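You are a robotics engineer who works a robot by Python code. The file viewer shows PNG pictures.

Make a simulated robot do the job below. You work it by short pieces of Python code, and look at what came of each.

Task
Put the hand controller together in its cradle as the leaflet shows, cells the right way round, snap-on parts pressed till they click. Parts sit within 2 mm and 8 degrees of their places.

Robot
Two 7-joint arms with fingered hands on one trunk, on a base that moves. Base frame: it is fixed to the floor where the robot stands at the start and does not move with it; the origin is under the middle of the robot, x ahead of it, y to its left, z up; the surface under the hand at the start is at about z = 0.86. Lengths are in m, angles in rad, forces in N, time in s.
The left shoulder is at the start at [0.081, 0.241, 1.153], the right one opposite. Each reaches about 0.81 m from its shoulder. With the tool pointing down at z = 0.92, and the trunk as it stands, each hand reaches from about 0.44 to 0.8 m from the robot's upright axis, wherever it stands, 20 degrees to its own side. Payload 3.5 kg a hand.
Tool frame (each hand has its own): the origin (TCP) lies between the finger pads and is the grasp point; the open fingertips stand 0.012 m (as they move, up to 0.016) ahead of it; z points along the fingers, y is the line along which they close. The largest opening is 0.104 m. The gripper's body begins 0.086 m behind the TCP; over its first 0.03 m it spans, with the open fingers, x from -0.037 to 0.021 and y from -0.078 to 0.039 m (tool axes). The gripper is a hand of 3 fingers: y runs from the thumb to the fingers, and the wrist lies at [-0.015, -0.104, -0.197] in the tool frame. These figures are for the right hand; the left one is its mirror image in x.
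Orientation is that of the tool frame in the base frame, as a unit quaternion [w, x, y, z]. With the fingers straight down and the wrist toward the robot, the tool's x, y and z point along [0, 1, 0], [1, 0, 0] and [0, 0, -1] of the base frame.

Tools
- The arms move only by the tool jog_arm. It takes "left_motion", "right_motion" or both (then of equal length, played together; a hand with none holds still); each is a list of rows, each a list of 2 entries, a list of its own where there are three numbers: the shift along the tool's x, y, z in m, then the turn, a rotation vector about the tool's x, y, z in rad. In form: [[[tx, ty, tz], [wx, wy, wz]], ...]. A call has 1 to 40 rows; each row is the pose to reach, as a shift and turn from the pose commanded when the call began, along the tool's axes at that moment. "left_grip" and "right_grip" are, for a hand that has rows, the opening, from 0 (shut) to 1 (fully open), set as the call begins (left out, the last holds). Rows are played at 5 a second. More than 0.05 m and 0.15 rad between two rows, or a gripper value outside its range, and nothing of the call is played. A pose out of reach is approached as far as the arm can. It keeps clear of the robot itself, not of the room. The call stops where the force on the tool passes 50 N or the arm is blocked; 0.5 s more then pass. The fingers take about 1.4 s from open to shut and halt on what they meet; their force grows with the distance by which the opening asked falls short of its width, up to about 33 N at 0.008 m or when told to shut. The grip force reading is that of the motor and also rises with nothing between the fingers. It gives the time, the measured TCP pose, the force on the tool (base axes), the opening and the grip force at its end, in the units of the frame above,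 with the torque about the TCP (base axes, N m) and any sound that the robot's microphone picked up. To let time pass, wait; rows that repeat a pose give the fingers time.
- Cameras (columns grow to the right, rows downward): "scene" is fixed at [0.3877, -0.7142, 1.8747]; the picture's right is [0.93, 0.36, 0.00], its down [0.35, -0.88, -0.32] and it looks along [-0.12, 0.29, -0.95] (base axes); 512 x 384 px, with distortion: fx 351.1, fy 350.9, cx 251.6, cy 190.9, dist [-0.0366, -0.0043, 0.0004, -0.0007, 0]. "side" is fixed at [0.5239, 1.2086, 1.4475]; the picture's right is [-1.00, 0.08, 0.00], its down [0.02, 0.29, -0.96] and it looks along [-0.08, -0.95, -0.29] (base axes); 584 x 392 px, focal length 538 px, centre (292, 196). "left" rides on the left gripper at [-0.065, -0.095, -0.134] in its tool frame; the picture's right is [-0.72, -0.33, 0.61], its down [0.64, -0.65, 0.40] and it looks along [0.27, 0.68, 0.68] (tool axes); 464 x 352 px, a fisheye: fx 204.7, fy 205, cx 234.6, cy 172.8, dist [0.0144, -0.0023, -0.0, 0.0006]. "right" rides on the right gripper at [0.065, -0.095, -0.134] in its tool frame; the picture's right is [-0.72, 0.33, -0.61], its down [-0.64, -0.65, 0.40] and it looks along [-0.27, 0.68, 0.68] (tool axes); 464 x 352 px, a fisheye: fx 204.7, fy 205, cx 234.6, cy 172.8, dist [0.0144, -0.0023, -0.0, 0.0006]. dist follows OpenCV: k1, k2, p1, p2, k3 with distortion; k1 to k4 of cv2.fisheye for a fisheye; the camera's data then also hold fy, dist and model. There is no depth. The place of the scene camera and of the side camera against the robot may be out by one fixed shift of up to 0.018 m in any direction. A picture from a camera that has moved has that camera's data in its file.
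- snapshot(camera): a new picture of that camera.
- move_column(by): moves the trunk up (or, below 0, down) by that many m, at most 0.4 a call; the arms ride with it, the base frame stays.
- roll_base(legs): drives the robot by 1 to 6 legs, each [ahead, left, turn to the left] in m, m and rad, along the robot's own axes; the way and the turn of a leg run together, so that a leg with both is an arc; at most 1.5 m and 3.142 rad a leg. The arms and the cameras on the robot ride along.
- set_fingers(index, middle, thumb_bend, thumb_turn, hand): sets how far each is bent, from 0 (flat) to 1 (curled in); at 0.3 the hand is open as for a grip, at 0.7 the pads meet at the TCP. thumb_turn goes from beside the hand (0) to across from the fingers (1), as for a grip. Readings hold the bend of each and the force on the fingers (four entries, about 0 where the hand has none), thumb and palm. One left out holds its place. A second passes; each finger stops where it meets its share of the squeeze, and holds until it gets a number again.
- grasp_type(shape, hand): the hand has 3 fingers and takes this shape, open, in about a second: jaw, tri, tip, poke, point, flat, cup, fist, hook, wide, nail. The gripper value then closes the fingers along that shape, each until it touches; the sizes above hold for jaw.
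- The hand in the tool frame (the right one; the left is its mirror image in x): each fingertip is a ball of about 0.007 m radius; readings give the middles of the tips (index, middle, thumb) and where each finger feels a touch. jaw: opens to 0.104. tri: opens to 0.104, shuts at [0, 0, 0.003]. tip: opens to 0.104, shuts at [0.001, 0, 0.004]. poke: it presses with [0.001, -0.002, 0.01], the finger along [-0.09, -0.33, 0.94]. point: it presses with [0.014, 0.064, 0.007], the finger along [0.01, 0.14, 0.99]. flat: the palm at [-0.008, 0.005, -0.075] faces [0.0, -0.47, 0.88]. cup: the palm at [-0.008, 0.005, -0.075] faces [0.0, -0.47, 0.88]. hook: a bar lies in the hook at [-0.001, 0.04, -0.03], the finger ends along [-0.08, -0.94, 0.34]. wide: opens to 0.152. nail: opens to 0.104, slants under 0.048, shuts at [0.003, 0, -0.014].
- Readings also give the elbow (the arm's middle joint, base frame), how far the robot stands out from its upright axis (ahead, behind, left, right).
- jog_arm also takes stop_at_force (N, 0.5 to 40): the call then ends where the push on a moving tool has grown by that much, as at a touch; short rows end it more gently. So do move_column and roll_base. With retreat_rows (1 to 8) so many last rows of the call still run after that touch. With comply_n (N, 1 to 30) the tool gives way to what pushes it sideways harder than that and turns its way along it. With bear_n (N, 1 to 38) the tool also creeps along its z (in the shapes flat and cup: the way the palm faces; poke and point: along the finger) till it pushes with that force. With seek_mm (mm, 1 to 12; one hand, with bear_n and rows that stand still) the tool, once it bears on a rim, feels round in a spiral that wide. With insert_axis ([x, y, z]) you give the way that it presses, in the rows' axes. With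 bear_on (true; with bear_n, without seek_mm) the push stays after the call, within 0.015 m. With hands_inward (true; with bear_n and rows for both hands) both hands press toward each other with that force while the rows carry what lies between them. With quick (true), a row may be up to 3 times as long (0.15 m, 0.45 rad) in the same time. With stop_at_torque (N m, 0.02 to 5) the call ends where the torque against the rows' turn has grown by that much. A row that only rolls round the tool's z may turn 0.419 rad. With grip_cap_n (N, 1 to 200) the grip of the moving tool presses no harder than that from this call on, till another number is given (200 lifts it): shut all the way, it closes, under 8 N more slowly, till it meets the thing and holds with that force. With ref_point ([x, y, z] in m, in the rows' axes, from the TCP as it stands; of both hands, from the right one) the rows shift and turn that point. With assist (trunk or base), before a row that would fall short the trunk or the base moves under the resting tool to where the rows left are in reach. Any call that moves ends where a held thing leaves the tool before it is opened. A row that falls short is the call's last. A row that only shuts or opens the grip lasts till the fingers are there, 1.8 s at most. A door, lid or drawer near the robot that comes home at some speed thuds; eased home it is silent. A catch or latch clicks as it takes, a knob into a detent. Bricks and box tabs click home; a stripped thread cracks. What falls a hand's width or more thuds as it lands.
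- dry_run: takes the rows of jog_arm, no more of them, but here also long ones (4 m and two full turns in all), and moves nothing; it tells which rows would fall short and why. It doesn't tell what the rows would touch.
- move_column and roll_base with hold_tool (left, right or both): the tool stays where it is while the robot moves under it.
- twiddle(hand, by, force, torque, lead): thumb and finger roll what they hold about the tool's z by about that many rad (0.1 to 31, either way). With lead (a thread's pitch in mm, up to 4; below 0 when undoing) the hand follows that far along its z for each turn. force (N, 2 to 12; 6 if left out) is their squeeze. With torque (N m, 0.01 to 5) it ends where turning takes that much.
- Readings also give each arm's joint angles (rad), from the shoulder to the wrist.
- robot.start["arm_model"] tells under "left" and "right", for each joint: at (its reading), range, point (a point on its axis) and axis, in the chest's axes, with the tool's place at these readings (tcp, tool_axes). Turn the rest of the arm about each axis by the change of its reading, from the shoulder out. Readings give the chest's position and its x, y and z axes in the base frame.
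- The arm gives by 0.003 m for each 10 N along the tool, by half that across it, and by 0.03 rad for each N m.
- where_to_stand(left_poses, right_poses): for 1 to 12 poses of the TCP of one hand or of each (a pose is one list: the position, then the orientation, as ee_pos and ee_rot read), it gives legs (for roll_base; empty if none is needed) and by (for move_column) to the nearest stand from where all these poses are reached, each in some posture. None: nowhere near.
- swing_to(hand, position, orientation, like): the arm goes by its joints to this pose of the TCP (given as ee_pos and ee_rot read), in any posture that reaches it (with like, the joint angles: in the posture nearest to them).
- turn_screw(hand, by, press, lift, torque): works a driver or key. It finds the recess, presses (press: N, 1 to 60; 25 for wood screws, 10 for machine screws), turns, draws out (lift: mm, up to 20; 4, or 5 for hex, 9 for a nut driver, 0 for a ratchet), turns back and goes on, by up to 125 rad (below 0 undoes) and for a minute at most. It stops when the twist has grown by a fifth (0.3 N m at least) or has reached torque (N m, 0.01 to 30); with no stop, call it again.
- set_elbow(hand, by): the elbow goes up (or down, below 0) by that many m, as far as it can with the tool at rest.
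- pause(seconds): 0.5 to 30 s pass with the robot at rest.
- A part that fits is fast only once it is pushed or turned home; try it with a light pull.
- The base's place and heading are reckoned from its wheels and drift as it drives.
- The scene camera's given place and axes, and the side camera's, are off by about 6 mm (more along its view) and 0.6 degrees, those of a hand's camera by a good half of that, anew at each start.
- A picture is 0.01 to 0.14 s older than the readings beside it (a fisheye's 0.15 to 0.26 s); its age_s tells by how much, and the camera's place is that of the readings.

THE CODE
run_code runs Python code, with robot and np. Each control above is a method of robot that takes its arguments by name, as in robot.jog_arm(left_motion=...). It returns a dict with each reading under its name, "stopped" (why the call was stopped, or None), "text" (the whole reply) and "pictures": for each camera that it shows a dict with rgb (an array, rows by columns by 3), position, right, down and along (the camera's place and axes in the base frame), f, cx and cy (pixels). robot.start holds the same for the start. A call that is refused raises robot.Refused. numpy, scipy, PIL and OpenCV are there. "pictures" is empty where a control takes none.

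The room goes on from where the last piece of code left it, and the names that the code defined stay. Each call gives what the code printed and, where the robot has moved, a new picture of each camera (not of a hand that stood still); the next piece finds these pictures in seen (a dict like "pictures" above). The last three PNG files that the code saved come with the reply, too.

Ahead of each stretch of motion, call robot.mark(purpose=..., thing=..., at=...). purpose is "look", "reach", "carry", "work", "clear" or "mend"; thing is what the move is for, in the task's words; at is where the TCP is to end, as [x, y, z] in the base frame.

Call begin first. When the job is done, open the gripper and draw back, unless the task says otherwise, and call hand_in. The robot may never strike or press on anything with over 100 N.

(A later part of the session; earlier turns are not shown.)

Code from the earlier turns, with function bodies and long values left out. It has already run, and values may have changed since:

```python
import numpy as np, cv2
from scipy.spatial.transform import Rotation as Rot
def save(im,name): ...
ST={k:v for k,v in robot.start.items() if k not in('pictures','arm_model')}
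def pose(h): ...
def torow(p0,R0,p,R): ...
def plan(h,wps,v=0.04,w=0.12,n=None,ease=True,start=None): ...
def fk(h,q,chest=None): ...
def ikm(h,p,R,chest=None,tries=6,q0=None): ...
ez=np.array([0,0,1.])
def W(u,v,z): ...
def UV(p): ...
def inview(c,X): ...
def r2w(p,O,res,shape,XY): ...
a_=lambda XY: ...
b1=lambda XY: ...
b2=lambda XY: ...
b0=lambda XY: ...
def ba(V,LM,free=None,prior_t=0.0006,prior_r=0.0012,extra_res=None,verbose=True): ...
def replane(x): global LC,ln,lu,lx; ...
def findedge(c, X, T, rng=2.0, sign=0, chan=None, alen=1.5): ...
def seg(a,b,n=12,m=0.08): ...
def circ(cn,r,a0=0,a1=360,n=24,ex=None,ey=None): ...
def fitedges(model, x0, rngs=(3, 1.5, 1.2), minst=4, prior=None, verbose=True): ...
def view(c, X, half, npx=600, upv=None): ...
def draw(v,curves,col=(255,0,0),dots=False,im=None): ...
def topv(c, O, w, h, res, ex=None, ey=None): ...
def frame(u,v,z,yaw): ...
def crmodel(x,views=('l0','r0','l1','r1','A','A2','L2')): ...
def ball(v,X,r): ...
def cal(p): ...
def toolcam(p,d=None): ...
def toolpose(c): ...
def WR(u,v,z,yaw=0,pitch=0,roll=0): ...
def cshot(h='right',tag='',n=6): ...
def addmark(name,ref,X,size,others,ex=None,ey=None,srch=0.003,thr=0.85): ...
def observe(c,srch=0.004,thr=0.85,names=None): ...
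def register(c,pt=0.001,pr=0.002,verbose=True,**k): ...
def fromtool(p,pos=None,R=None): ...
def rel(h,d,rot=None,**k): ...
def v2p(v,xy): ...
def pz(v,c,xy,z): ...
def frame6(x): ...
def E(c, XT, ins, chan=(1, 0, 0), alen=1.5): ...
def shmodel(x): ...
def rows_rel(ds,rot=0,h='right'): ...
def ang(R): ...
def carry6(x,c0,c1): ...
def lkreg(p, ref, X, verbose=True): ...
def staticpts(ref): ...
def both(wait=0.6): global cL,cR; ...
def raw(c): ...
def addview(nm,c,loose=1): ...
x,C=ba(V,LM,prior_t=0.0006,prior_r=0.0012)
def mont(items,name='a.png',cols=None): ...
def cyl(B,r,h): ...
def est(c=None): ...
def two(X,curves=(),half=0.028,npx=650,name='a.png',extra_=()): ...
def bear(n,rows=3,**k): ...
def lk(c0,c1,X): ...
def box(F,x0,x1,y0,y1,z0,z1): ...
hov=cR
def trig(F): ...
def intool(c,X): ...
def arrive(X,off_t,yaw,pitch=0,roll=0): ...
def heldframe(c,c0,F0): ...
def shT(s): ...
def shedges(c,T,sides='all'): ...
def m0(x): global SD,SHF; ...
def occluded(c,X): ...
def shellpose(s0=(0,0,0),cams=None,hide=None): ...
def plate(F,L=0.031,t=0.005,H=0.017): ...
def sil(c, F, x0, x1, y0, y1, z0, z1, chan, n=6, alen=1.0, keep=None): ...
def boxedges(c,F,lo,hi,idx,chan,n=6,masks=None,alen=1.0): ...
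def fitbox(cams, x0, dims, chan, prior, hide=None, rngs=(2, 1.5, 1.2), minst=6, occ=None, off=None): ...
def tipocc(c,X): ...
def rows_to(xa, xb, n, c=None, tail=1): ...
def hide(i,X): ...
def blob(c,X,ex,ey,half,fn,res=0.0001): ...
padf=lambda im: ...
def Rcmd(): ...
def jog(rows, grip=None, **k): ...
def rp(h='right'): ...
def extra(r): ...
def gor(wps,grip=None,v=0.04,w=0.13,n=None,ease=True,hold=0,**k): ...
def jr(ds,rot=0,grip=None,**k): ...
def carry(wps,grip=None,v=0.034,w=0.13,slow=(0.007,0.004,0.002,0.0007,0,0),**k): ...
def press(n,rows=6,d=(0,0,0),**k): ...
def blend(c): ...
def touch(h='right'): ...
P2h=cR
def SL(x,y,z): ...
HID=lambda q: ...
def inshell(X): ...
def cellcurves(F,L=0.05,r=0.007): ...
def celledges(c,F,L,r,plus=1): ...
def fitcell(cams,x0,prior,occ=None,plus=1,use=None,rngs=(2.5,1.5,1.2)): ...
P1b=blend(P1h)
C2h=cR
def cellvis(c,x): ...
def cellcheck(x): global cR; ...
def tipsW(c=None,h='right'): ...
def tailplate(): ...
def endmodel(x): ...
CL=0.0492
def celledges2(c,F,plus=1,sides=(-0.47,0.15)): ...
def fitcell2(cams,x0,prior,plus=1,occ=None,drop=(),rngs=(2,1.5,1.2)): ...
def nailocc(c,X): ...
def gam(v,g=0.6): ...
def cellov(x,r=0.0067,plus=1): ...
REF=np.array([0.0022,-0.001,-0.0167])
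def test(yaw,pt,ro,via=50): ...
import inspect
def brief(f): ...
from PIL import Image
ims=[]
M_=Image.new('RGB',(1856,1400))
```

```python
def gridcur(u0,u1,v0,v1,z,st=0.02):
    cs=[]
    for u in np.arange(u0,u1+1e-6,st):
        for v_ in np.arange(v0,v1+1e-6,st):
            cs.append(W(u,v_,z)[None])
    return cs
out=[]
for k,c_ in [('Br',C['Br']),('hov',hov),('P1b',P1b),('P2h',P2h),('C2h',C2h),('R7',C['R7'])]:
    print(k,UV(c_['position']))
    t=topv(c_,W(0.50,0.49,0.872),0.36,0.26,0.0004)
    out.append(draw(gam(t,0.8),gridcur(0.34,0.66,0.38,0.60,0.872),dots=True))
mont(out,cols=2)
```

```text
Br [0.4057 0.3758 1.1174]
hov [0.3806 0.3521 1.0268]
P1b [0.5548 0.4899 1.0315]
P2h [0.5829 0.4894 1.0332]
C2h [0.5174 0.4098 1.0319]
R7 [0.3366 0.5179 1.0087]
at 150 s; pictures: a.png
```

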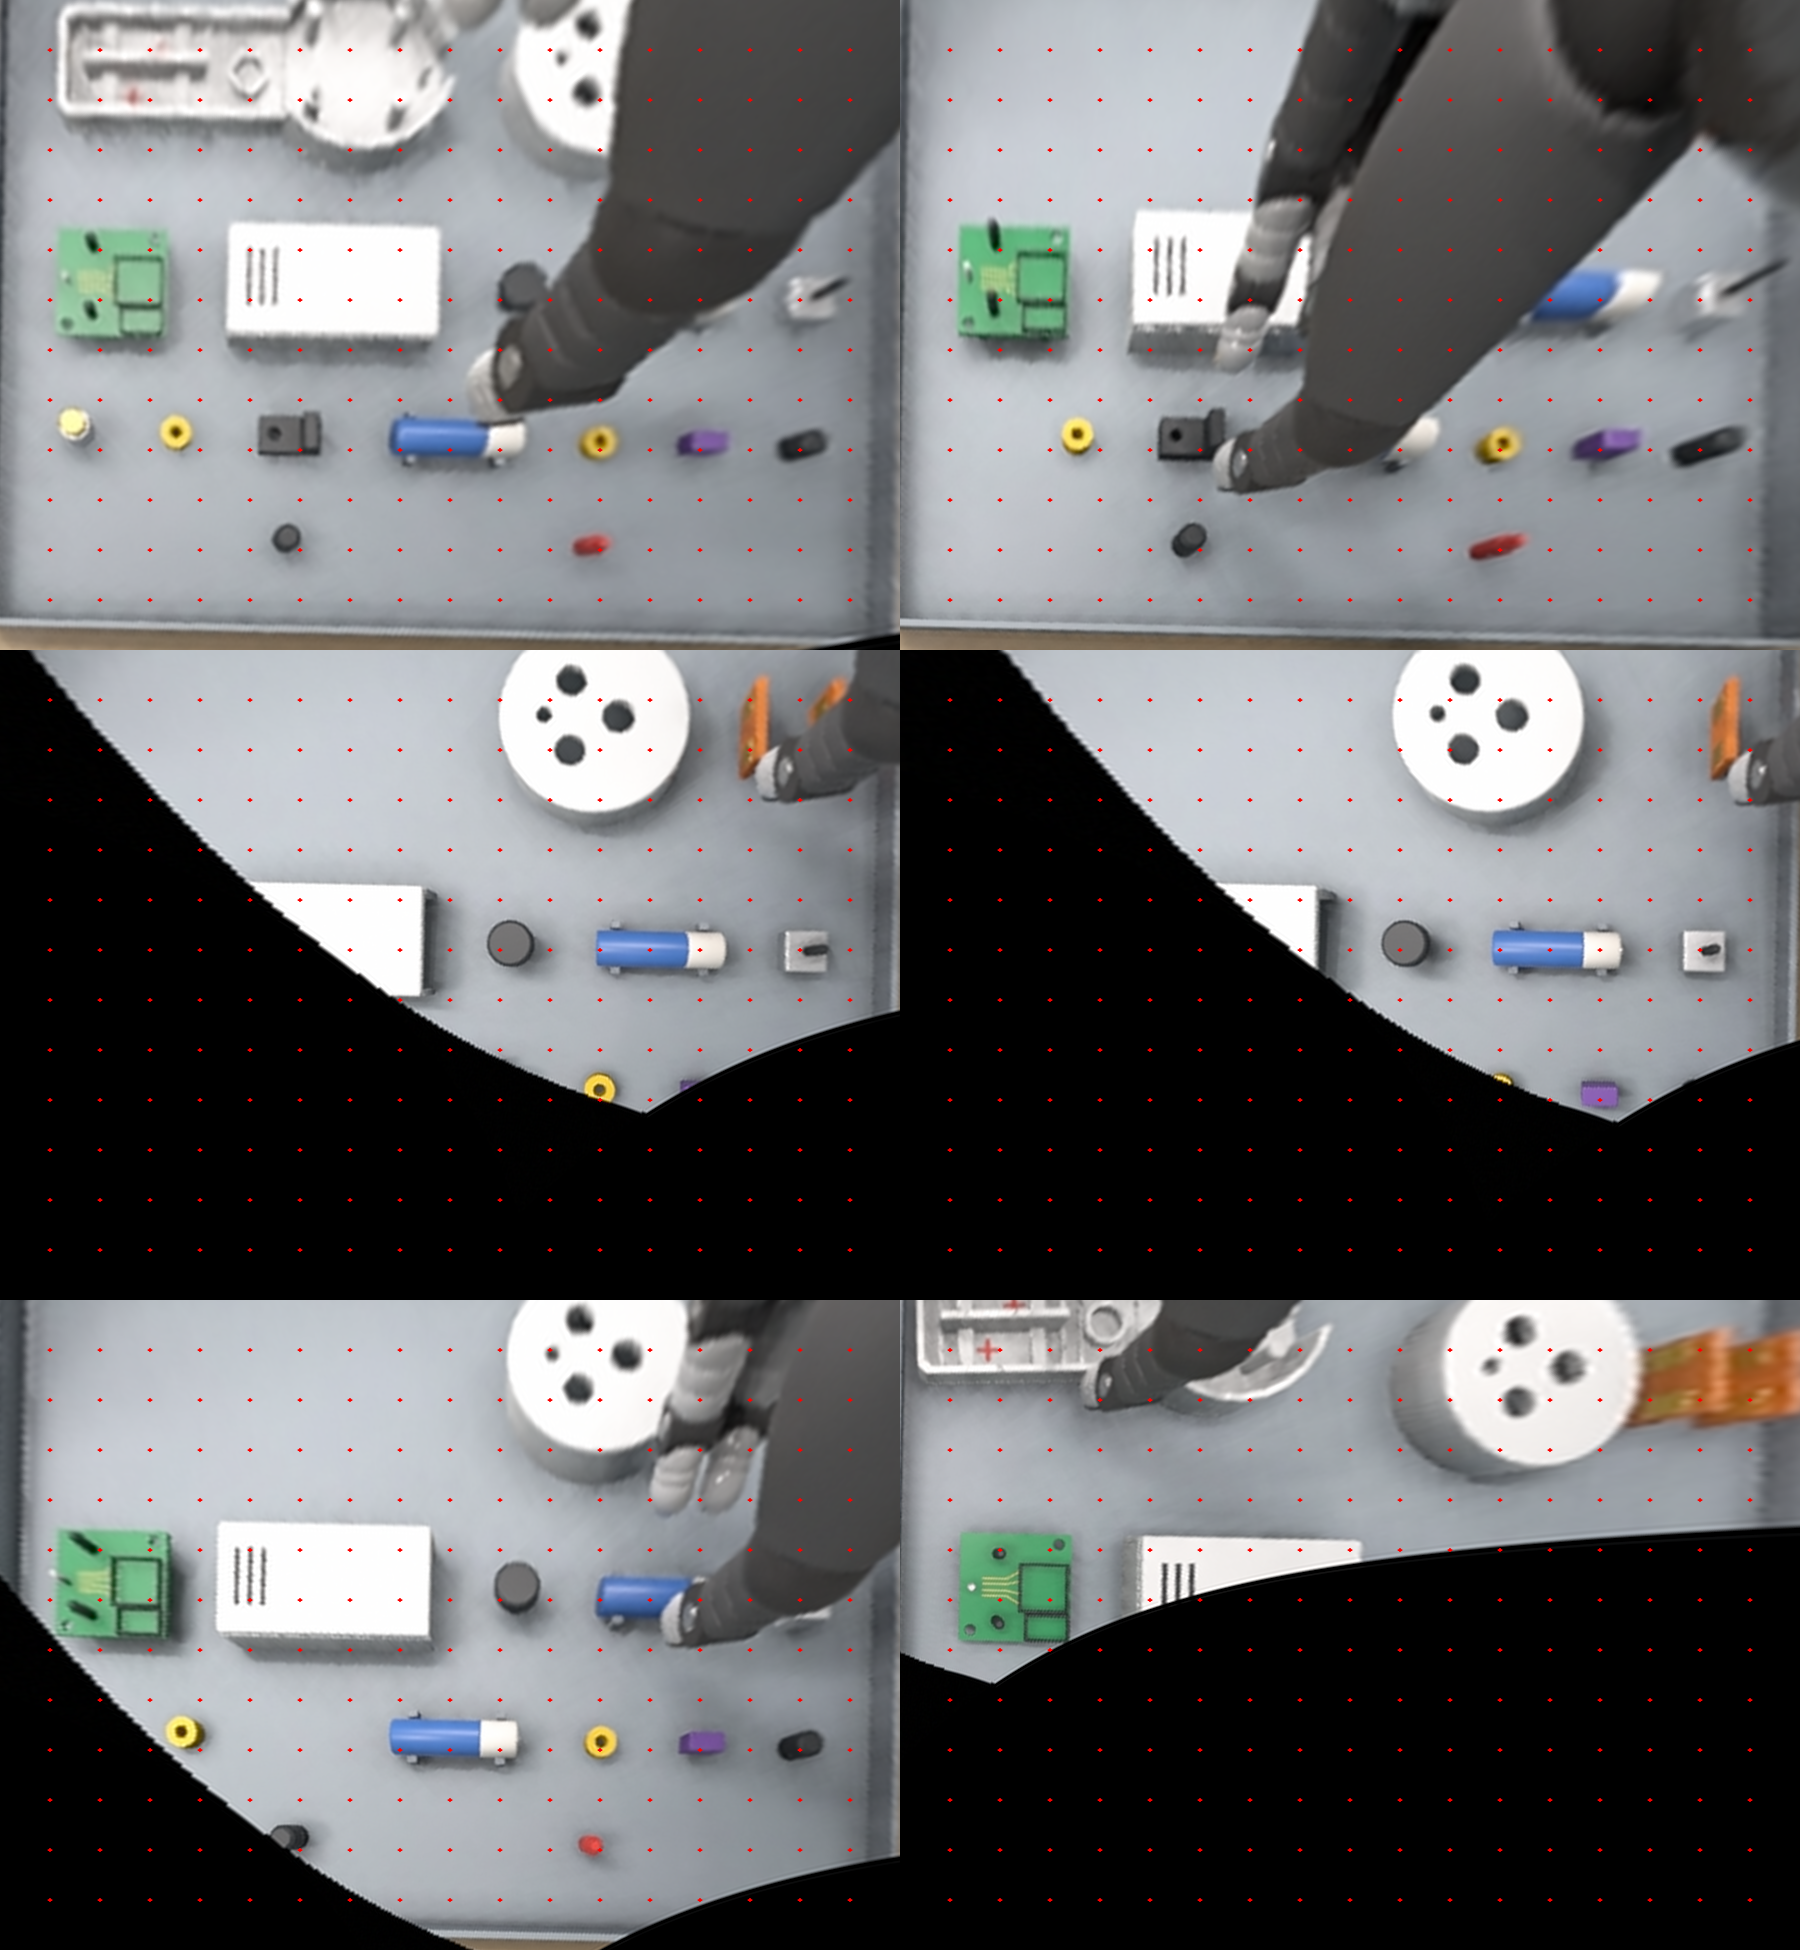

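```python
p0,R0=pose('right')
XC=W(0.5045,0.4445,0.875)
ph,Rh=arrive(XC+ez*0.028,REF,-181.5,2,-8)
print(UV(ph))
wps=[(p0+ez*0.018,R0),WR(0.03,0.478,0.915,-3,2,0),WR(0.28,0.45,0.93,-60,2,-3),WR(0.46,0.445,0.925,-160,2,-8),(ph+ez*0.011,Rh)]
rows=plan('right',wps,0.034,0.13)
rows+=[torow(p0,R0,ph+ez*d,Rh) for d in (0.007,0.004,0.002,0.0007,0,0)]
print(len(rows))
r=robot.dry_run(right_motion=[[list(map(float,a)),list(map(float,b))] for a,b in rows[:38]+[torow(p0,R0,ph-ez*0.030,Rh)]])
print(r['text'][:800])
```

```text
[0.5    0.4431 0.8868]
34
right hand would fall short: row 28, 29, 30, 31, 32, 33, 34, 35 (row 28: joint 6, 7 at its end (1 is at the shoulder); short by 0.002 m and 0.262 rad; another posture of the arm reaches the last pose; with assist the robot looks for a place from which the rows are in reach)
right fingertips at the last pose, as now bent (base frame): [[0.204, -0.627, 0.875], [0.227, -0.631, 0.91], [0.236, -0.641, 0.875]]
at 150 s; pictures: scene, side
```

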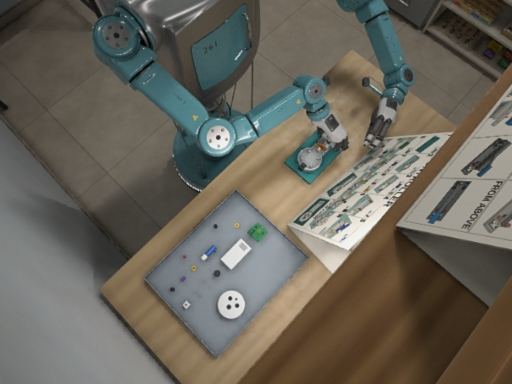

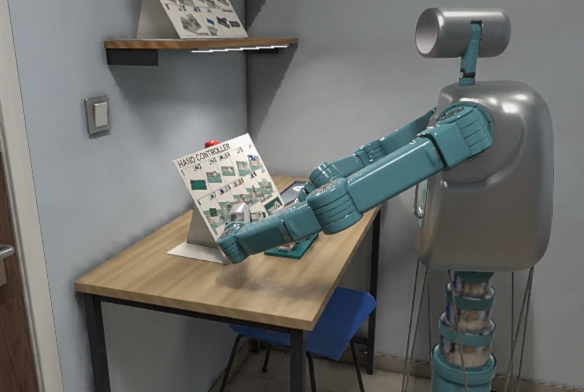

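```python
def dry(wps,h='right',v=0.08,w=0.25):
    rows=plan(h,wps,v,w,ease=False)
    r=robot.dry_run(**{h+'_motion':[[list(map(float,a)),list(map(float,b))] for a,b in rows]})
    return len(rows),r['text'].split('\n')[0][:230]
for roll in (-15,-8,0,8,15):
    pe,Re=arrive(XC,REF,178.5,2,roll)
    print('A+',roll,dry([(p0+ez*0.03,R0),WR(0.28,0.45,0.93,60,2,roll/2),WR(0.46,0.445,0.925,160,2,roll),(pe+ez*0.04,Re),(pe,Re)]))
for roll in (-20,8,15):
    pe,Re=arrive(XC,REF,-181.5,2,roll)
    print('A-',roll,dry([(p0+ez*0.03,R0),WR(0.28,0.45,0.93,-60,2,roll/2),WR(0.46,0.445,0.925,-160,2,roll),(pe+ez*0.04,Re),(pe,Re)]))
XP=SL(-84.3,-9.3,12.3)
print(UV(XP))
for roll in (-12,-8,-4):
  for pit in (-8,2,10):
    pe,Re=arrive(XC,REF,-1.5,2,roll)
    pp_,Rp_=arrive(XP,REF,-181.3,pit,roll)
    print('B',roll,pit,dry([(p0+ez*0.03,R0),(pe+ez*0.04,Re),(pe,Re),(pe+ez*0.05,Re),WR(0.28,0.45,0.93,-50,2,roll),WR(0.08,0.45,0.93,-160,pit,roll),(pp_+ez*0.04,Rp_),(pp_,Rp_)]))
```

```text
A+ -15 (24, 'right hand would fall short: row 22, 23, 24 (row 22: joint 6, 7 at its end (1 is at the shoulder); short by 0.005 m and 0.035 rad; the last pose is in reach with the trunk moved by -0.1 m; with assist the robot looks for a place f')
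A+ -8 (24, 'right hand would fall short: row 23, 24 (row 23: joint 6, 7 at its end (1 is at the shoulder); short by 0.015 m and 0.087 rad; another posture of the arm reaches the last pose; with assist the robot looks for a place from which th')
A+ 0 (24, 'right hand would fall short: row 24 (row 24: joint 6, 7 at its end (1 is at the shoulder); short by 0.002 m and 0.262 rad; another posture of the arm reaches the last pose; with assist the robot looks for a place from which the ro')
A+ 8 (24, 'right hand would fall short: row 24 (row 24: joint 6, 7 at its end (1 is at the shoulder); short by 0.003 m and 0.559 rad; another posture of the arm reaches the last pose; with assist the robot looks for a place from which the ro')
A+ 15 (24, 'right hand would fall short: row 24 (row 24: joint 6, 7 at its end (1 is at the shoulder); short by 0.004 m and 0.733 rad; another posture of the arm reaches the last pose; with assist the robot looks for a place from which the ro')
A- -20 (25, 'right hand would fall short: row 25 (row 25: the arm is stretched; short by 0.007 m and 0.908 rad; the last pose is in reach with the trunk moved by -0.15 m; with assist the robot looks for a place from which the rows are in reach')
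A- 8 (25, 'right hand would fall short: row 16, 17, 18, 19, 20, 21, 22, 23, 24, 25 (row 16: joint 6, 7 at its end (1 is at the shoulder); short by 0.006 m and 0.07 rad; another posture of the arm reaches the last pose; with assist the robot ')
A- 15 (25, 'right hand would fall short: row 15, 16, 17, 18, 19, 20, 21, 22, 23, 24, 25 (row 15: joint 6, 7 at its end (1 is at the shoulder); short by 0.007 m and 0.087 rad; another posture of the arm reaches the last pose; with assist the r')
[0.0109 0.4621 0.8859]
Traceback (most recent call last):
  File "code106", line 17, in <module>
    print('B',roll,pit,dry([(p0+ez*0.03,R0),(pe+ez*0.04,Re),(pe,Re),(pe+ez*0.05,Re),WR(0.28,0.45,0.93,-50,2,roll),WR(0.08,0.45,0.93,-160,pit,roll),(pp_+ez*0.04,Rp_),(pp_,Rp_)]))
                       ~~~^^^^^^^^^^^^^^^^^^^^^^^^^^^^^^^^^^^^^^^^^^^^^^^^^^^^^^^^^^^^^^^^^^^^^^^^^^^^^^^^^^^^^^^^^^^^^^^^^^^^^^^^^^^^^^^^^^^^^^^^^^^^^^^^^^^^^^^^^^^^^^^^^^^^^^
  File "code106", line 3, in dry
    r=robot.dry_run(**{h+'_motion':[[list(map(float,a)),list(map(float,b))] for a,b in rows]})
Refused: the rows must be a list of 1 to 40 entries
at 150 s; pictures: scene, side
```

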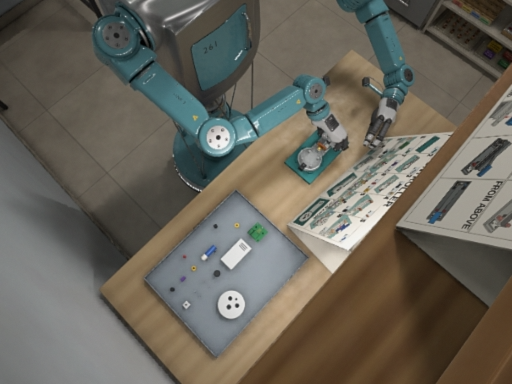

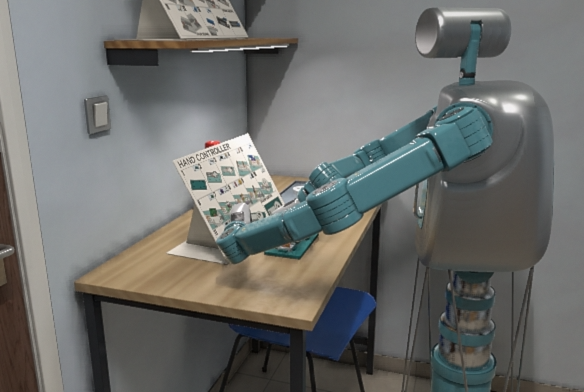

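```python
for roll in (-12,-8,-4):
  for pit in (-10,-4,2,10):
    pe,Re=arrive(XC,REF,-1.5,2,roll)
    pp_,Rp_=arrive(XP,REF,-181.3,pit,roll)
    print('B',roll,pit,dry([(p0+ez*0.03,R0),(pe+ez*0.04,Re),(pe,Re),(pe+ez*0.05,Re),WR(0.28,0.45,0.93,-50,2,roll),WR(0.08,0.45,0.93,-160,pit,roll),(pp_+ez*0.04,Rp_),(pp_,Rp_)],v=0.12,w=0.3))
print(ST['right_joints'] if 'right_joints' in ST else [k for k in ST])
print(brief(ikm)[:1500])
```

```text
Traceback (most recent call last):
  File "code107", line 5, in <module>
    print('B',roll,pit,dry([(p0+ez*0.03,R0),(pe+ez*0.04,Re),(pe,Re),(pe+ez*0.05,Re),WR(0.28,0.45,0.93,-50,2,roll),WR(0.08,0.45,0.93,-160,pit,roll),(pp_+ez*0.04,Rp_),(pp_,Rp_)],v=0.12,w=0.3))
                       ~~~^^^^^^^^^^^^^^^^^^^^^^^^^^^^^^^^^^^^^^^^^^^^^^^^^^^^^^^^^^^^^^^^^^^^^^^^^^^^^^^^^^^^^^^^^^^^^^^^^^^^^^^^^^^^^^^^^^^^^^^^^^^^^^^^^^^^^^^^^^^^^^^^^^^^^^^^^^^^^^^^^^^
  File "code106", line 3, in dry
    r=robot.dry_run(**{h+'_motion':[[list(map(float,a)),list(map(float,b))] for a,b in rows]})
Refused: the rows must be a list of 1 to 40 entries
at 150 s; pictures: none, as the robot has not moved
```

```python
def dry(wps,h='right'):
    p,R=pose(h)
    rows=[torow(p,R,a,b) for a,b in wps]
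    r=robot.dry_run(**{h+'_motion':[[list(map(float,a)),list(map(float,b))] for a,b in rows]})
    return len(rows),r['text'].split('\n')[0][:230]
for roll in (-12,-8,-4):
  for pit in (-10,-4,2,10):
    pe,Re=arrive(XC,REF,-1.5,2,roll)
    pp_,Rp_=arrive(XP,REF,-181.3,pit,roll)
    print('B',roll,pit,dry([(p0+ez*0.03,R0),(pe+ez*0.04,Re),(pe,Re),(pe+ez*0.05,Re),WR(0.28,0.45,0.93,-50,2,roll),WR(0.18,0.45,0.93,-110,2,roll),WR(0.08,0.45,0.93,-160,pit,roll),(pp_+ez*0.04,Rp_),(pp_,Rp_)]))
print([k for k in ST])
```

```text
B -12 -10 (9, 'right hand would fall short: row 7, 8, 9 (row 7: joint 3, 7 at its end (1 is at the shoulder); short by 0.042 m and 0.384 rad; the last pose is in reach with the trunk moved by -0.15 m; with assist the robot looks for a place from')
B -12 -4 (9, 'right hand would fall short: row 7, 8, 9 (row 7: joint 3, 7 at its end (1 is at the shoulder); short by 0.037 m and 0.332 rad; the last pose is in reach with the trunk moved by -0.2 m; with assist the robot looks for a place from ')
B -12 2 (9, 'right hand would fall short: row 7, 8, 9 (row 7: joint 2, 3, 6 at its end (1 is at the shoulder); short by 0.045 m and 0.401 rad; the last pose is in reach with the trunk moved by -0.25 m; with assist the robot looks for a place f')
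B -12 10 (9, 'right hand would fall short: row 7, 8, 9 (row 7: joint 2, 3, 6 at its end (1 is at the shoulder); short by 0.067 m and 0.576 rad; the last pose is in reach with the trunk moved by -0.2 m; with assist the robot looks for a place fr')
B -8 -10 (9, 'right hand would fall short: row 7, 8, 9 (row 7: joint 3, 7 at its end (1 is at the shoulder); short by 0.051 m and 0.471 rad; the last pose is in reach with the trunk moved by -0.15 m; with assist the robot looks for a place from')
B -8 -4 (9, 'right hand would fall short: row 7, 8, 9 (row 7: joint 3, 7 at its end (1 is at the shoulder); short by 0.045 m and 0.401 rad; the last pose is in reach with the trunk moved by -0.1 m; with assist the robot looks for a place from ')
B -8 2 (9, 'right hand would fall short: row 7, 8, 9 (row 7: joint 2, 6, 7 at its end (1 is at the shoulder); short by 0.038 m and 0.332 rad; the last pose is in reach with the trunk moved by -0.15 m; with assist the robot looks for a place f')
B -8 10 (9, 'right hand would fall short: row 7, 8, 9 (row 7: joint 2, 6 at its end (1 is at the shoulder); short by 0.059 m and 0.524 rad; the last pose is in reach with the trunk moved by -0.2 m; with assist the robot looks for a place from ')
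B -4 -10 (9, 'right hand would fall short: row 7, 8, 9 (row 7: joint 3, 7 at its end (1 is at the shoulder); short by 0.062 m and 0.576 rad; the last pose is in reach with the trunk moved by -0.2 m; with assist the robot looks for a place from ')
B -4 -4 (9, 'right hand would fall short: row 7, 8, 9 (row 7: joint 3, 7 at its end (1 is at the shoulder); short by 0.056 m and 0.489 rad; the last pose is in reach with the trunk moved by -0.25 m; with assist the robot looks for a place from')
B -4 2 (9, 'right hand would fall short: row 7, 8, 9 (row 7: joint 2, 6, 7 at its end (1 is at the shoulder); short by 0.037 m and 0.384 rad; the last pose is in reach with the trunk moved by -0.15 m; with assist the robot looks for a place f')
B -4 10 (9, 'right hand would fall short: row 7, 8, 9 (row 7: joint 2, 6 at its end (1 is at the shoulder); short by 0.055 m and 0.489 rad; the last pose is in reach with the trunk moved by -0.25 m; with assist the robot looks for a place from')
['stopped', 'text', 't', 'left_ee_pos', 'left_ee_rot', 'left_wrist_force', 'left_wrist_torque', 'left_opening', 'left_grasp_force', 'left_shape', 'left_bend', 'left_finger forces', 'left_fingertips', 'left_joint angles', 'left_elbow', 'right_ee_pos', 'right_ee_rot', 'right_wrist_force', 'right_wrist_torque', 'right_opening', 'right_grasp_force', 'right_shape', 'right_bend', 'right_finger forces', 'right_fingertips', 'right_joint angles', 'right_elbow', 'trunk travel left (down, up)', 'robot x, y, heading', 'stands out', 'chest position', 'chest axes', "left joints allow a turn about the tool's z of", "right joints allow a turn about the tool's z of", 'right_touch', 'stopped in row 6 (right hand)', 'stopped in row 5 (right hand)', 'stopped in row 4 (right hand)', 'left_mean force', 'right_mean force', 'heard',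 'stopped in row 9 (right hand)', 'stopped in row 3 (right hand)', 'stopped in row 7 (right hand)']
at 150 s; pictures: scene, side
```

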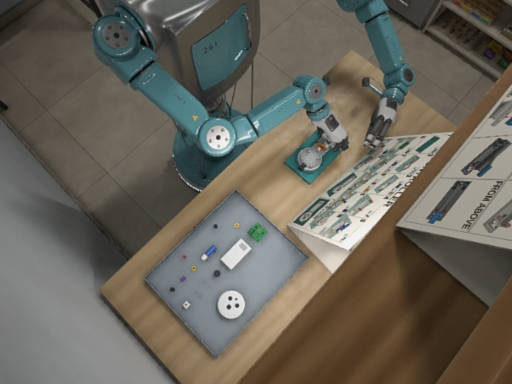

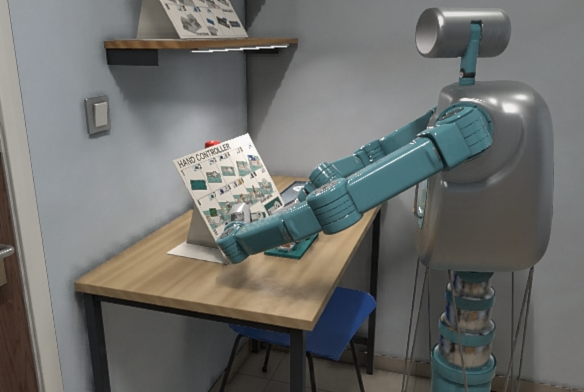

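```python
print(ST['right_joint angles'],ST['trunk travel left (down, up)'])
am=robot.start['arm_model']['right']
try: print([j['range'] for j in am['joints']])
except Exception as e: print(am)
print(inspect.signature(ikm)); print(brief(ikm)[:1200])
for roll in (-14,-11,-8,-5):
  for ymid in (-30,-50,-80):
    pe,Re=arrive(XC,REF,-181.5,2,roll)
    print('A-',roll,ymid,dry([(p0+ez*0.03,R0),WR(0.28,0.45,0.93,ymid,2,0),(pe+ez*0.05,Re),(pe+ez*0.02,Re),(pe,Re)]))
```

```text
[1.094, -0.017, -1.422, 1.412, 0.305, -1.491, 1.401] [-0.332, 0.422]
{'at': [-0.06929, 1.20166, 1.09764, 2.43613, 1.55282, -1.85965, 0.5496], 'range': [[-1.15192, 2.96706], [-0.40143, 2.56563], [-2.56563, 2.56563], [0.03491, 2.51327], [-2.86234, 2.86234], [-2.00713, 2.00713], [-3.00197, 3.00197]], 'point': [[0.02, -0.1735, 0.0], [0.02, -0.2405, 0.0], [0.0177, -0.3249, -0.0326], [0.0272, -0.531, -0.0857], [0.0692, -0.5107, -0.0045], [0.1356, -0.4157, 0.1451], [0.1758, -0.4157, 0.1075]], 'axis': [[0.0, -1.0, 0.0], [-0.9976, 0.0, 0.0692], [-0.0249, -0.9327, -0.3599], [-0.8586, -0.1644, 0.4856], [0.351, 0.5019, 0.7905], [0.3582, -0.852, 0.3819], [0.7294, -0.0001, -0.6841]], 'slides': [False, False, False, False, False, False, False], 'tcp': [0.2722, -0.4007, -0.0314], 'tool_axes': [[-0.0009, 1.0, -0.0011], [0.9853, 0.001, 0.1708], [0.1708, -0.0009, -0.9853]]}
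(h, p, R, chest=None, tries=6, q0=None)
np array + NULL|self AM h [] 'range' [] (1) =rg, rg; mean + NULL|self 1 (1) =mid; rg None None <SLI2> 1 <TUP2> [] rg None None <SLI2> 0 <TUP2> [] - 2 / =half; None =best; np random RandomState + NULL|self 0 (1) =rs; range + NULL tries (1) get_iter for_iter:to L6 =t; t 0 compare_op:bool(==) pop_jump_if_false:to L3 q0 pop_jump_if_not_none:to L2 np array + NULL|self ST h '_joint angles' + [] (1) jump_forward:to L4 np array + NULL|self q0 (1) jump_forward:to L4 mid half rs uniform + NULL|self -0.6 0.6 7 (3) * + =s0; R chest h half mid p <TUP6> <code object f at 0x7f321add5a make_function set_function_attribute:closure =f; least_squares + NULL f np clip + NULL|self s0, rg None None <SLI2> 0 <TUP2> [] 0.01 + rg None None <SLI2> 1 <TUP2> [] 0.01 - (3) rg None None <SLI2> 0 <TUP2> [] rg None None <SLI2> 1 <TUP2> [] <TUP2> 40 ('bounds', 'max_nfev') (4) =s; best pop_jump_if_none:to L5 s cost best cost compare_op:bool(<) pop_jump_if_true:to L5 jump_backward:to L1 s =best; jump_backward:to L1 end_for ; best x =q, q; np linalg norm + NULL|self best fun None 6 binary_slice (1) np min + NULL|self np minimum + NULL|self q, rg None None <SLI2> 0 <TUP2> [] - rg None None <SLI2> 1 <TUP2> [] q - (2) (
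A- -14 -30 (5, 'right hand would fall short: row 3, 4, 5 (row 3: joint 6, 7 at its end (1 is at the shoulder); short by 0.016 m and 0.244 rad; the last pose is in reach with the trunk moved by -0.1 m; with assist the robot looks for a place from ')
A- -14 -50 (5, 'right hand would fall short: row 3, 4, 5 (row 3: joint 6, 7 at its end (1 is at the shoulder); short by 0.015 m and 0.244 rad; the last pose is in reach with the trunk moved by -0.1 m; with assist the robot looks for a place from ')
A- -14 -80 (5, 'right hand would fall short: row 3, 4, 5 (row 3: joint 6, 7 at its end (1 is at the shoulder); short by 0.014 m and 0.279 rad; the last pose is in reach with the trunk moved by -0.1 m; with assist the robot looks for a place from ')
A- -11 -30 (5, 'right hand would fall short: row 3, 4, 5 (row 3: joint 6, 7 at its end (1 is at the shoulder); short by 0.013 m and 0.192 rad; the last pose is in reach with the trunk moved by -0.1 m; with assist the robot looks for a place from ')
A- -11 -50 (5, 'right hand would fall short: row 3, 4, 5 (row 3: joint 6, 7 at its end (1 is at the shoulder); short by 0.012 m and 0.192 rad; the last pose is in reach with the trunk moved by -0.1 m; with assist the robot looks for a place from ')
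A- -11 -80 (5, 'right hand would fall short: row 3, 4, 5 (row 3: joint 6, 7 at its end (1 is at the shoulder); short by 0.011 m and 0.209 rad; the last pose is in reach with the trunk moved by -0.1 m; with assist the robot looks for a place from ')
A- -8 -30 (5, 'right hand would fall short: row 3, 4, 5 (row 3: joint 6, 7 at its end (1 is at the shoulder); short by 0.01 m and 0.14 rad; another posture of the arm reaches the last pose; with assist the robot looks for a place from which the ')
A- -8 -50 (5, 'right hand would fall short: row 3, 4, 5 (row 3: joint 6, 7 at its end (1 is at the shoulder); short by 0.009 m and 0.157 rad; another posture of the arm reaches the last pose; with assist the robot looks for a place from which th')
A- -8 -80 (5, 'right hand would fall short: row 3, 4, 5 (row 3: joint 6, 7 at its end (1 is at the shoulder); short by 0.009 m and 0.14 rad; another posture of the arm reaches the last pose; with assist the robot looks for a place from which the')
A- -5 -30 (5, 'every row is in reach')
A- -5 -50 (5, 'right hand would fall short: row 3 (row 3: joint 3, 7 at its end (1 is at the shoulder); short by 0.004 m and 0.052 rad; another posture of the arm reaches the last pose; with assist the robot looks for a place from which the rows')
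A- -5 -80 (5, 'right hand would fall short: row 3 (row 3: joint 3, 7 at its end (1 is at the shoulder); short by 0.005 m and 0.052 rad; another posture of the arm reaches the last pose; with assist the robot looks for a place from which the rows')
at 150 s; pictures: scene, side
```

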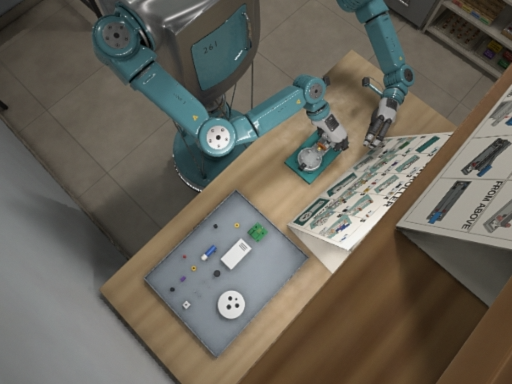

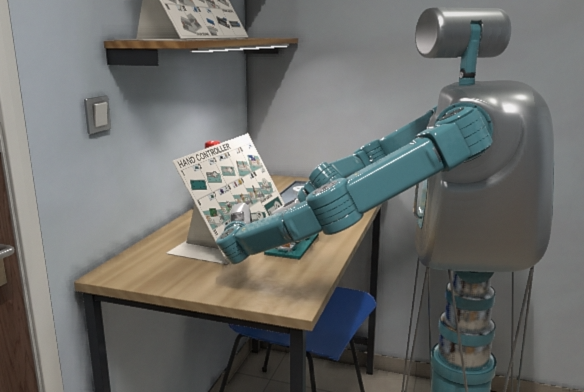

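```python
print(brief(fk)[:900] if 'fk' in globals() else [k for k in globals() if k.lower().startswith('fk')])
from scipy.optimize import least_squares, minimize
amr=robot.start['arm_model']['right']
def fk2(q,am=amr):
    R=np.eye(3);t=np.zeros(3);pts=[]
    for i in range(7):
        a=np.array(am['axis'][i]);pt=np.array(am['point'][i])
        pts.append(R@pt+t)
        Ri=Rot.from_rotvec(a/np.linalg.norm(a)*(q[i]-am['at'][i])).as_matrix()
        t=t+R@(pt-Ri@pt);R=R@Ri
    return R@np.array(am['tcp'])+t, R@np.array(am['tool_axes']).T, np.array(pts)
cp_=np.array(ST['chest position']);cA=np.array(ST['chest axes']).T
p,R,pts=fk2(ST['right_joint angles'])
print(UV(cp_+cA@p),UV(np.array(ST['right_ee_pos'])),ang(cA@R),'shoulder',UV(cp_+cA@pts[1]),'elbow',UV(cp_+cA@pts[3]),UV(np.array(ST['right_elbow'])))
rg=np.array(amr['range'])
def best_margin(P,Rt,dz=0,n=14,seed=0):
    Pl=cA.T@(P-cp_-ez*dz);Rl=cA.T@Rt
    rs=np.random.RandomState(seed);res=[]
    def con(x):
        p,R,_=fk2(x[:7]);return np.r_[(p-Pl)*5,Rot.from_matrix(R.T@Rl).as_rotvec()]
    for t in range(n):
        q0=rg.mean(1)+(rg[:,1]-rg[:,0])/2*rs.uniform(-.8,.8,7)
        s=minimize(lambda x:-x[7],np.r_[q0,-0.2],method='SLSQP',constraints=[dict(type='eq',fun=con),dict(type='ineq',fun=lambda x:np.r_[x[:7]-rg[:,0]-x[7],rg[:,1]-x[:7]-x[7]])],options=dict(maxiter=60))
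        if np.abs(con(s.x)).max()<1e-3: res.append(s.x)
    res.sort(key=lambda x:-x[7]);out=[]
    for x in res:
        if x[7]>-0.1 and all(np.abs(x[:7]-o[:7]).max()>0.3 for o in out): out.append(x)
    return out
import time as _t
t0=_t.time()
for dz in (0,-0.08):
    pe,Re=arrive(XC,REF,-181.5,2,-5)
    for x in best_margin(pe,Re,dz,n=10):
        print(dz,x.round(2),'elbow',UV(cp_+ez*dz+cA@fk2(x[:7])[2][3]))
print(_t.time()-t0)
```

```text
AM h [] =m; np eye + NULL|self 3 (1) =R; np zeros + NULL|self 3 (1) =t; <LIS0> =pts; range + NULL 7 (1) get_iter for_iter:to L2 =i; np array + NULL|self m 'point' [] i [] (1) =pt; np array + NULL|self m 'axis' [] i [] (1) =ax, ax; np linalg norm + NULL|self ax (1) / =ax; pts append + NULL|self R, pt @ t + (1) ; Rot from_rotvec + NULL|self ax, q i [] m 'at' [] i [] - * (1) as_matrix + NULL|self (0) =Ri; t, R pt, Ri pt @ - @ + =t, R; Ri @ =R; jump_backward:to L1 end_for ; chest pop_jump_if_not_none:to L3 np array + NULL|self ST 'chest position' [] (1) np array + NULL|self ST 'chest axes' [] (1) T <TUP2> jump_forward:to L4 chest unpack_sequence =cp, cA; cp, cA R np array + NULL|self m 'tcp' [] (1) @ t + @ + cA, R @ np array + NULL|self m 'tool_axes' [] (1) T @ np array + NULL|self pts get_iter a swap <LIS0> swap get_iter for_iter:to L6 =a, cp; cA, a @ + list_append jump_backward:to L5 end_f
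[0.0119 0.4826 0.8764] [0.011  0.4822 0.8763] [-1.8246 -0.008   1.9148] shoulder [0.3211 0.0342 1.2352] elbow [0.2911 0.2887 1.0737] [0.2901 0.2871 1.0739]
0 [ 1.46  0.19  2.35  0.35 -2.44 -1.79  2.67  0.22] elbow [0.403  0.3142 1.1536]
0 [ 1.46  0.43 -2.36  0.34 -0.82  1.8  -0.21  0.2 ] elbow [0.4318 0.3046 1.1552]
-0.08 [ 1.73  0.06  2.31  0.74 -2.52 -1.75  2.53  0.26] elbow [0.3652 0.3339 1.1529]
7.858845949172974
at 150 s; pictures: none, as the robot has not moved
```

```python
def local_margin(P,Rt,q0,dz=0):
    Pl=cA.T@(P-cp_-ez*dz);Rl=cA.T@Rt
    def con(x):
        p,R,_=fk2(x[:7]);return np.r_[(p-Pl)*5,Rot.from_matrix(R.T@Rl).as_rotvec()]
    s=minimize(lambda x:-x[7]+0.05*np.sum((x[:7]-q0)**2),np.r_[q0,0],method='SLSQP',constraints=[dict(type='eq',fun=con),dict(type='ineq',fun=lambda x:np.r_[x[:7]-rg[:,0]-x[7],rg[:,1]-x[:7]-x[7],0.5-x[7]])],options=dict(maxiter=60))
    return s.x,np.abs(con(s.x)).max()
t0=_t.time()
for sgn in (-1,1):
  for dz in (0,-0.1,-0.2):
    for roll in ((-5,) if sgn<0 else (-10,)):
        q=np.array(ST['right_joint angles']);mm=[]
        for a in np.linspace(0,1,9):
            X_=W(0.011,0.48,0.9)*(1-min(1,1.5*a))+min(1,1.5*a)*(XC+ez*0.03*(1-a))
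            x,e=local_margin(*arrive(X_,REF,-1.5+sgn*180*a,2,roll*a),q,dz);q=x[:7];mm.append(x[7])
        print(sgn,dz,roll,q.round(2),np.round(mm,2),round(e,4),'elbow',UV(cp_+ez*dz+cA@fk2(q)[2][3]))
print(_t.time()-t0)
```

```text
-1 0 -5 [ 1.48  0.42 -2.48  0.35  2.44 -1.79  2.92] [0.4  0.5  0.46 0.4  0.32 0.31 0.23 0.16 0.08] 0.0 elbow [0.4307 0.3057 1.1574]
-1 -0.1 -5 [ 1.86  0.54 -2.62  0.79  2.48 -1.78  3.05] [ 0.42  0.5   0.46  0.39  0.33  0.29  0.22  0.09 -0.05] 0.0 elbow [0.4669 0.2986 1.16  ]
-1 -0.2 -5 [ 2.09  0.55 -2.65  0.85  2.49 -1.94  3.08] [ 0.42  0.5   0.47  0.37  0.27  0.19  0.13  0.08 -0.08] 0.0 elbow [0.4714 0.2841 1.1175]
1 0 -10 [ 1.38  0.52 -2.05  0.2   2.41 -1.86 -2.98] [ 4.0000e-01  5.0000e-01  5.0000e-01  5.0000e-01  5.0000e-01  5.0000e-01  3.0000e-01  4.0000e-02 -1.3899e+13] 0.5653 elbow [0.4519 0.2915 1.1433]
1 -0.1 -10 [ 1.55  0.69 -1.68  0.72  1.83 -2.06 -3.13] [ 0.42  0.5   0.5   0.5   0.5   0.5   0.3   0.13 -0.13] 0.0 elbow [0.4957 0.2796 1.1023]
1 -0.2 -10 [ 1.9   0.7  -2.08  0.79  2.14 -2.12 -3.11] [ 0.42  0.5   0.5   0.5   0.5   0.39  0.17  0.05 -0.11] 0.0 elbow [0.499  0.2758 1.0769]
4.987851619720459
at 150 s; pictures: none, as the robot has not moved
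```

```python
def dryrows(rows,h='right'):
    r=robot.dry_run(**{h+'_motion':[[list(map(float,a)),list(map(float,b))] for a,b in rows]})
    return len(rows),r['text'].split('\n')[0][:150]
def path5(roll,yaw,pit=2,ym=-35):
    ph,Rh=arrive(XC+ez*0.028,REF,yaw,pit,roll)
    wps=[(p0+ez*0.018,R0),WR(0.035,0.478,0.915,-3,2,0),WR(0.30,0.45,0.925,ym,2,0),WR(0.47,0.445,0.915,-130,2,roll),(ph+ez*0.011,Rh)]
    rows=plan('right',wps,0.038,0.135)
    rows+=[torow(p0,R0,ph+ez*d,Rh) for d in (0.006,0.002,0,0)]
    return rows,ph,Rh
for yaw in (-181.5,-179):
  for roll in (-7,-5,-3,0):
    rows,ph,Rh=path5(roll,yaw)
    print(yaw,roll,dryrows(rows[:39]+[torow(p0,R0,ph-ez*0.032,Rh)]))
for roll in (-8,-5,-2,1):
  for pit in (2,-1):
    x,e=local_margin(*arrive(XC,REF,-181.5,pit,roll),np.array([1.48,0.42,-2.48,0.35,2.44,-1.79,2.92]))
    print(roll,pit,x.round(2),round(e,4))
```

```text
-181.5 -7 (35, 'right hand would fall short: row 30, 31, 32, 33, 34, 35 (row 30: joint 6, 7 at its end (1 is at the shoulder); short by 0.001 m and 0.244 rad; another')
-181.5 -5 (35, 'every row is in reach')
-181.5 -3 (35, 'right hand would fall short: row 31, 32 (row 31: joint 3, 7 at its end (1 is at the shoulder); short by 0.004 m and 0.035 rad; another posture of the ')
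-181.5 0 (35, 'right hand would fall short: row 28, 29, 30, 31, 32, 33, 34 (row 28: joint 3, 7 at its end (1 is at the shoulder); short by 0.005 m and 0.14 rad; anot')
-179 -7 (35, 'every row is in reach')
-179 -5 (34, 'every row is in reach')
-179 -3 (34, 'every row is in reach')
-179 0 (34, 'every row is in reach')
-8 2 [ 1.4100e+00  3.7000e-01 -2.6100e+00  1.6000e-01  2.6100e+00 -1.8600e+00  2.8100e+00 -2.0451e+13] 0.0045
-8 -1 [ 1.56  0.5  -2.51  0.55  2.47 -1.67  2.94  0.06] 0.0
-5 2 [ 1.48  0.42 -2.48  0.35  2.44 -1.79  2.92  0.08] 0.0
-5 -1 [ 1.59  0.49 -2.56  0.6   2.48 -1.63  2.99  0.01] 0.0
-2 2 [ 1.52  0.42 -2.55  0.44  2.45 -1.74  2.98  0.02] 0.0
-2 -1 [ 1.62  0.47 -2.6   0.65  2.48 -1.6   3.04 -0.04] 0.0
1 2 [ 1.55  0.41 -2.6   0.5   2.46 -1.7   3.04 -0.03] 0.0
1 -1 [ 1.64  0.45 -2.65  0.68  2.48 -1.57  3.09 -0.09] 0.0
at 150 s; pictures: scene, side
```

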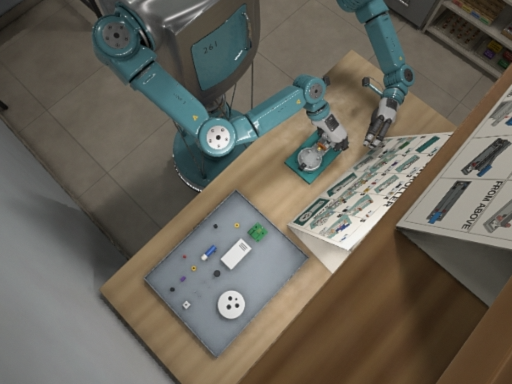

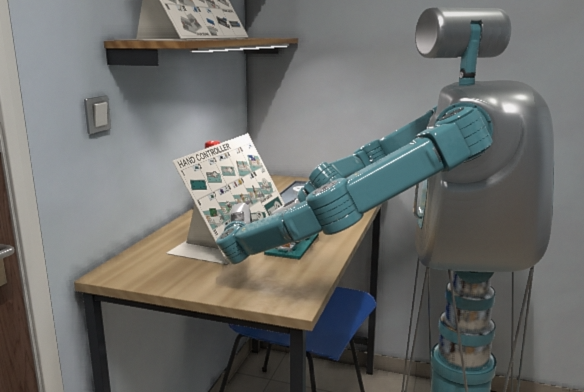

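```python
rows,ph,Rh=path5(-4,-178,2)
print(dryrows(rows+[torow(p0,R0,ph-ez*0.032,Rh)]))
robot.mark(purpose='reach',thing='second cell',at=[float(a) for a in ph-ez*0.028])
r=jog(rows,0.235)
print(ST['right_joint angles'])
cR=blend(cshot())
x0=np.r_[0.5015,0.4445,0.875,-1.5,0,0]
v=view(cR,W(*x0[:3]),0.05,800)
mont([draw(v,cellov(x0)+[ball(v,t,0.007) for t in tipsW(cR)]),cv2.resize(np.clip(cR['rgb'],0,255).astype(np.uint8),None,fx=2.2,fy=2.2,interpolation=cv2.INTER_CUBIC)])
print([UV(t) for t in tipsW(cR)])
```

```text
(34, 'every row is in reach')
t 157.2 uvz [0.5018 0.4439 0.8894] ang [181.9  -3.5  -2. ] F [ 0.  -0.3 -0.1] open 0.0242 ff 0.1 0.1 0.0 
[1.656, 0.49, -2.525, 0.644, 2.388, -1.721, 3.0]
[array([0.5043, 0.4258, 0.9062]), array([0.4939, 0.4498, 0.9391]), array([0.5024, 0.465 , 0.9065])]
at 157 s; pictures: scene, right, side
```

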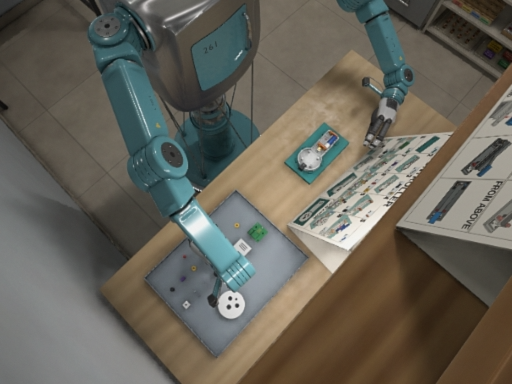

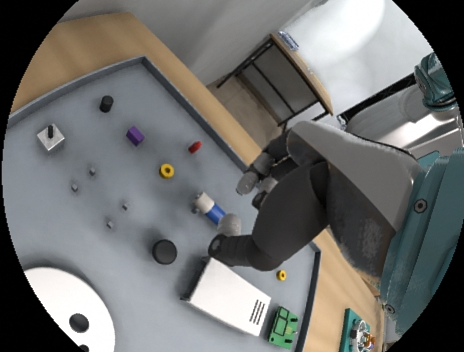

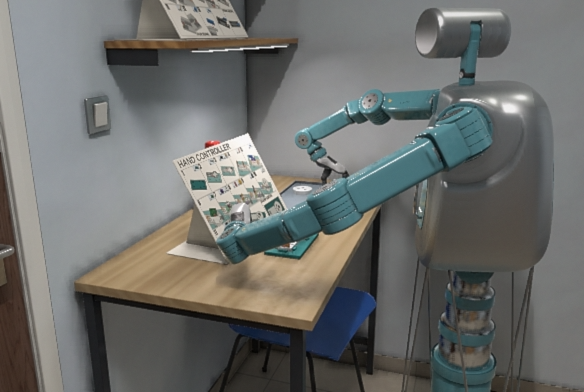

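```python
REV=cR
v=view(cR,W(*x0[:3]),0.05,900)
mont([draw(v,cellov(x0)+[ball(v,t,0.007) for t in tipsW(cR)]),cv2.resize(np.clip(cR['rgb'],0,255).astype(np.uint8),None,fx=2.4,fy=2.4,interpolation=cv2.INTER_CUBIC)],name='b.png')
print(UV(toolpose(cR)[0]),ang(toolpose(cR)[1]))
print(brief(register)[:1500])
print(brief(save))
```

```text
[0.5005 0.4443 0.8902] [181.9053  -3.5608  -1.9907]
c =c0; range + NULL 2 (1) get_iter for_iter:to L5 =it; observe + NULL c <TUP1> <MAP0> k dict_merge (1) =ob; ob to_bool pop_jump_if_true:to L2 print + NULL 'no marks' (1) ; c0 swap ; RET; np array + NULL|self ob get_iter k_ swap <LIS0> swap get_iter for_iter:to L4 =k_; LM k_ [] 'X' [] list_append jump_backward:to L3 end_for ; swap =k_; (1) =X; np array + NULL|self list + NULL ob values + NULL|self (0) (1) (1) =uv; X c0 pr pt uv <TUP5> <code object <lambda> at 0x7f3 make_function set_function_attribute:closure =f; least_squares + NULL f np zeros + NULL|self 6 (1) 'soft_l1' 1.5 0.001 <LIS1> 6 * ('loss', 'f_scale', 'x_scale') (5) =s; apply + NULL c0 s x (2) =c; jump_backward:to L1 end_for ; ob c 'obs' =; verbose to_bool pop_jump_if_false:to L6 print + NULL 'reg n' len + NULL ob (1) 'rms px %.2f' 0.2 np sqrt + NULL|self np mean + NULL|self s fun None -6 binary_slice 2 ** (1) (1) * % 'd' s x 1000 * round + NULL|self 1 (1) 'tcp' UV + NULL toolpose + NULL c (1) 0 [] (1) (7) ; c RET; swap ; swap =k_; reraise
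Image fromarray np clip im 0 255 (3) astype + NULL|self np uint8 (1) (1) save + NULL|self name (1) ; return_const:None
at 157 s; pictures: none, as the robot has not moved
```

```python
mont([draw(v,cellov(x0)+[ball(v,t,0.007) for t in tipsW(cR)]),cv2.resize(np.clip(cR['rgb'],0,255).astype(np.uint8),None,fx=2.1,fy=2.1,interpolation=cv2.INTER_CUBIC)],name='b.png')
```

```text
at 157 s; pictures: b.png
```

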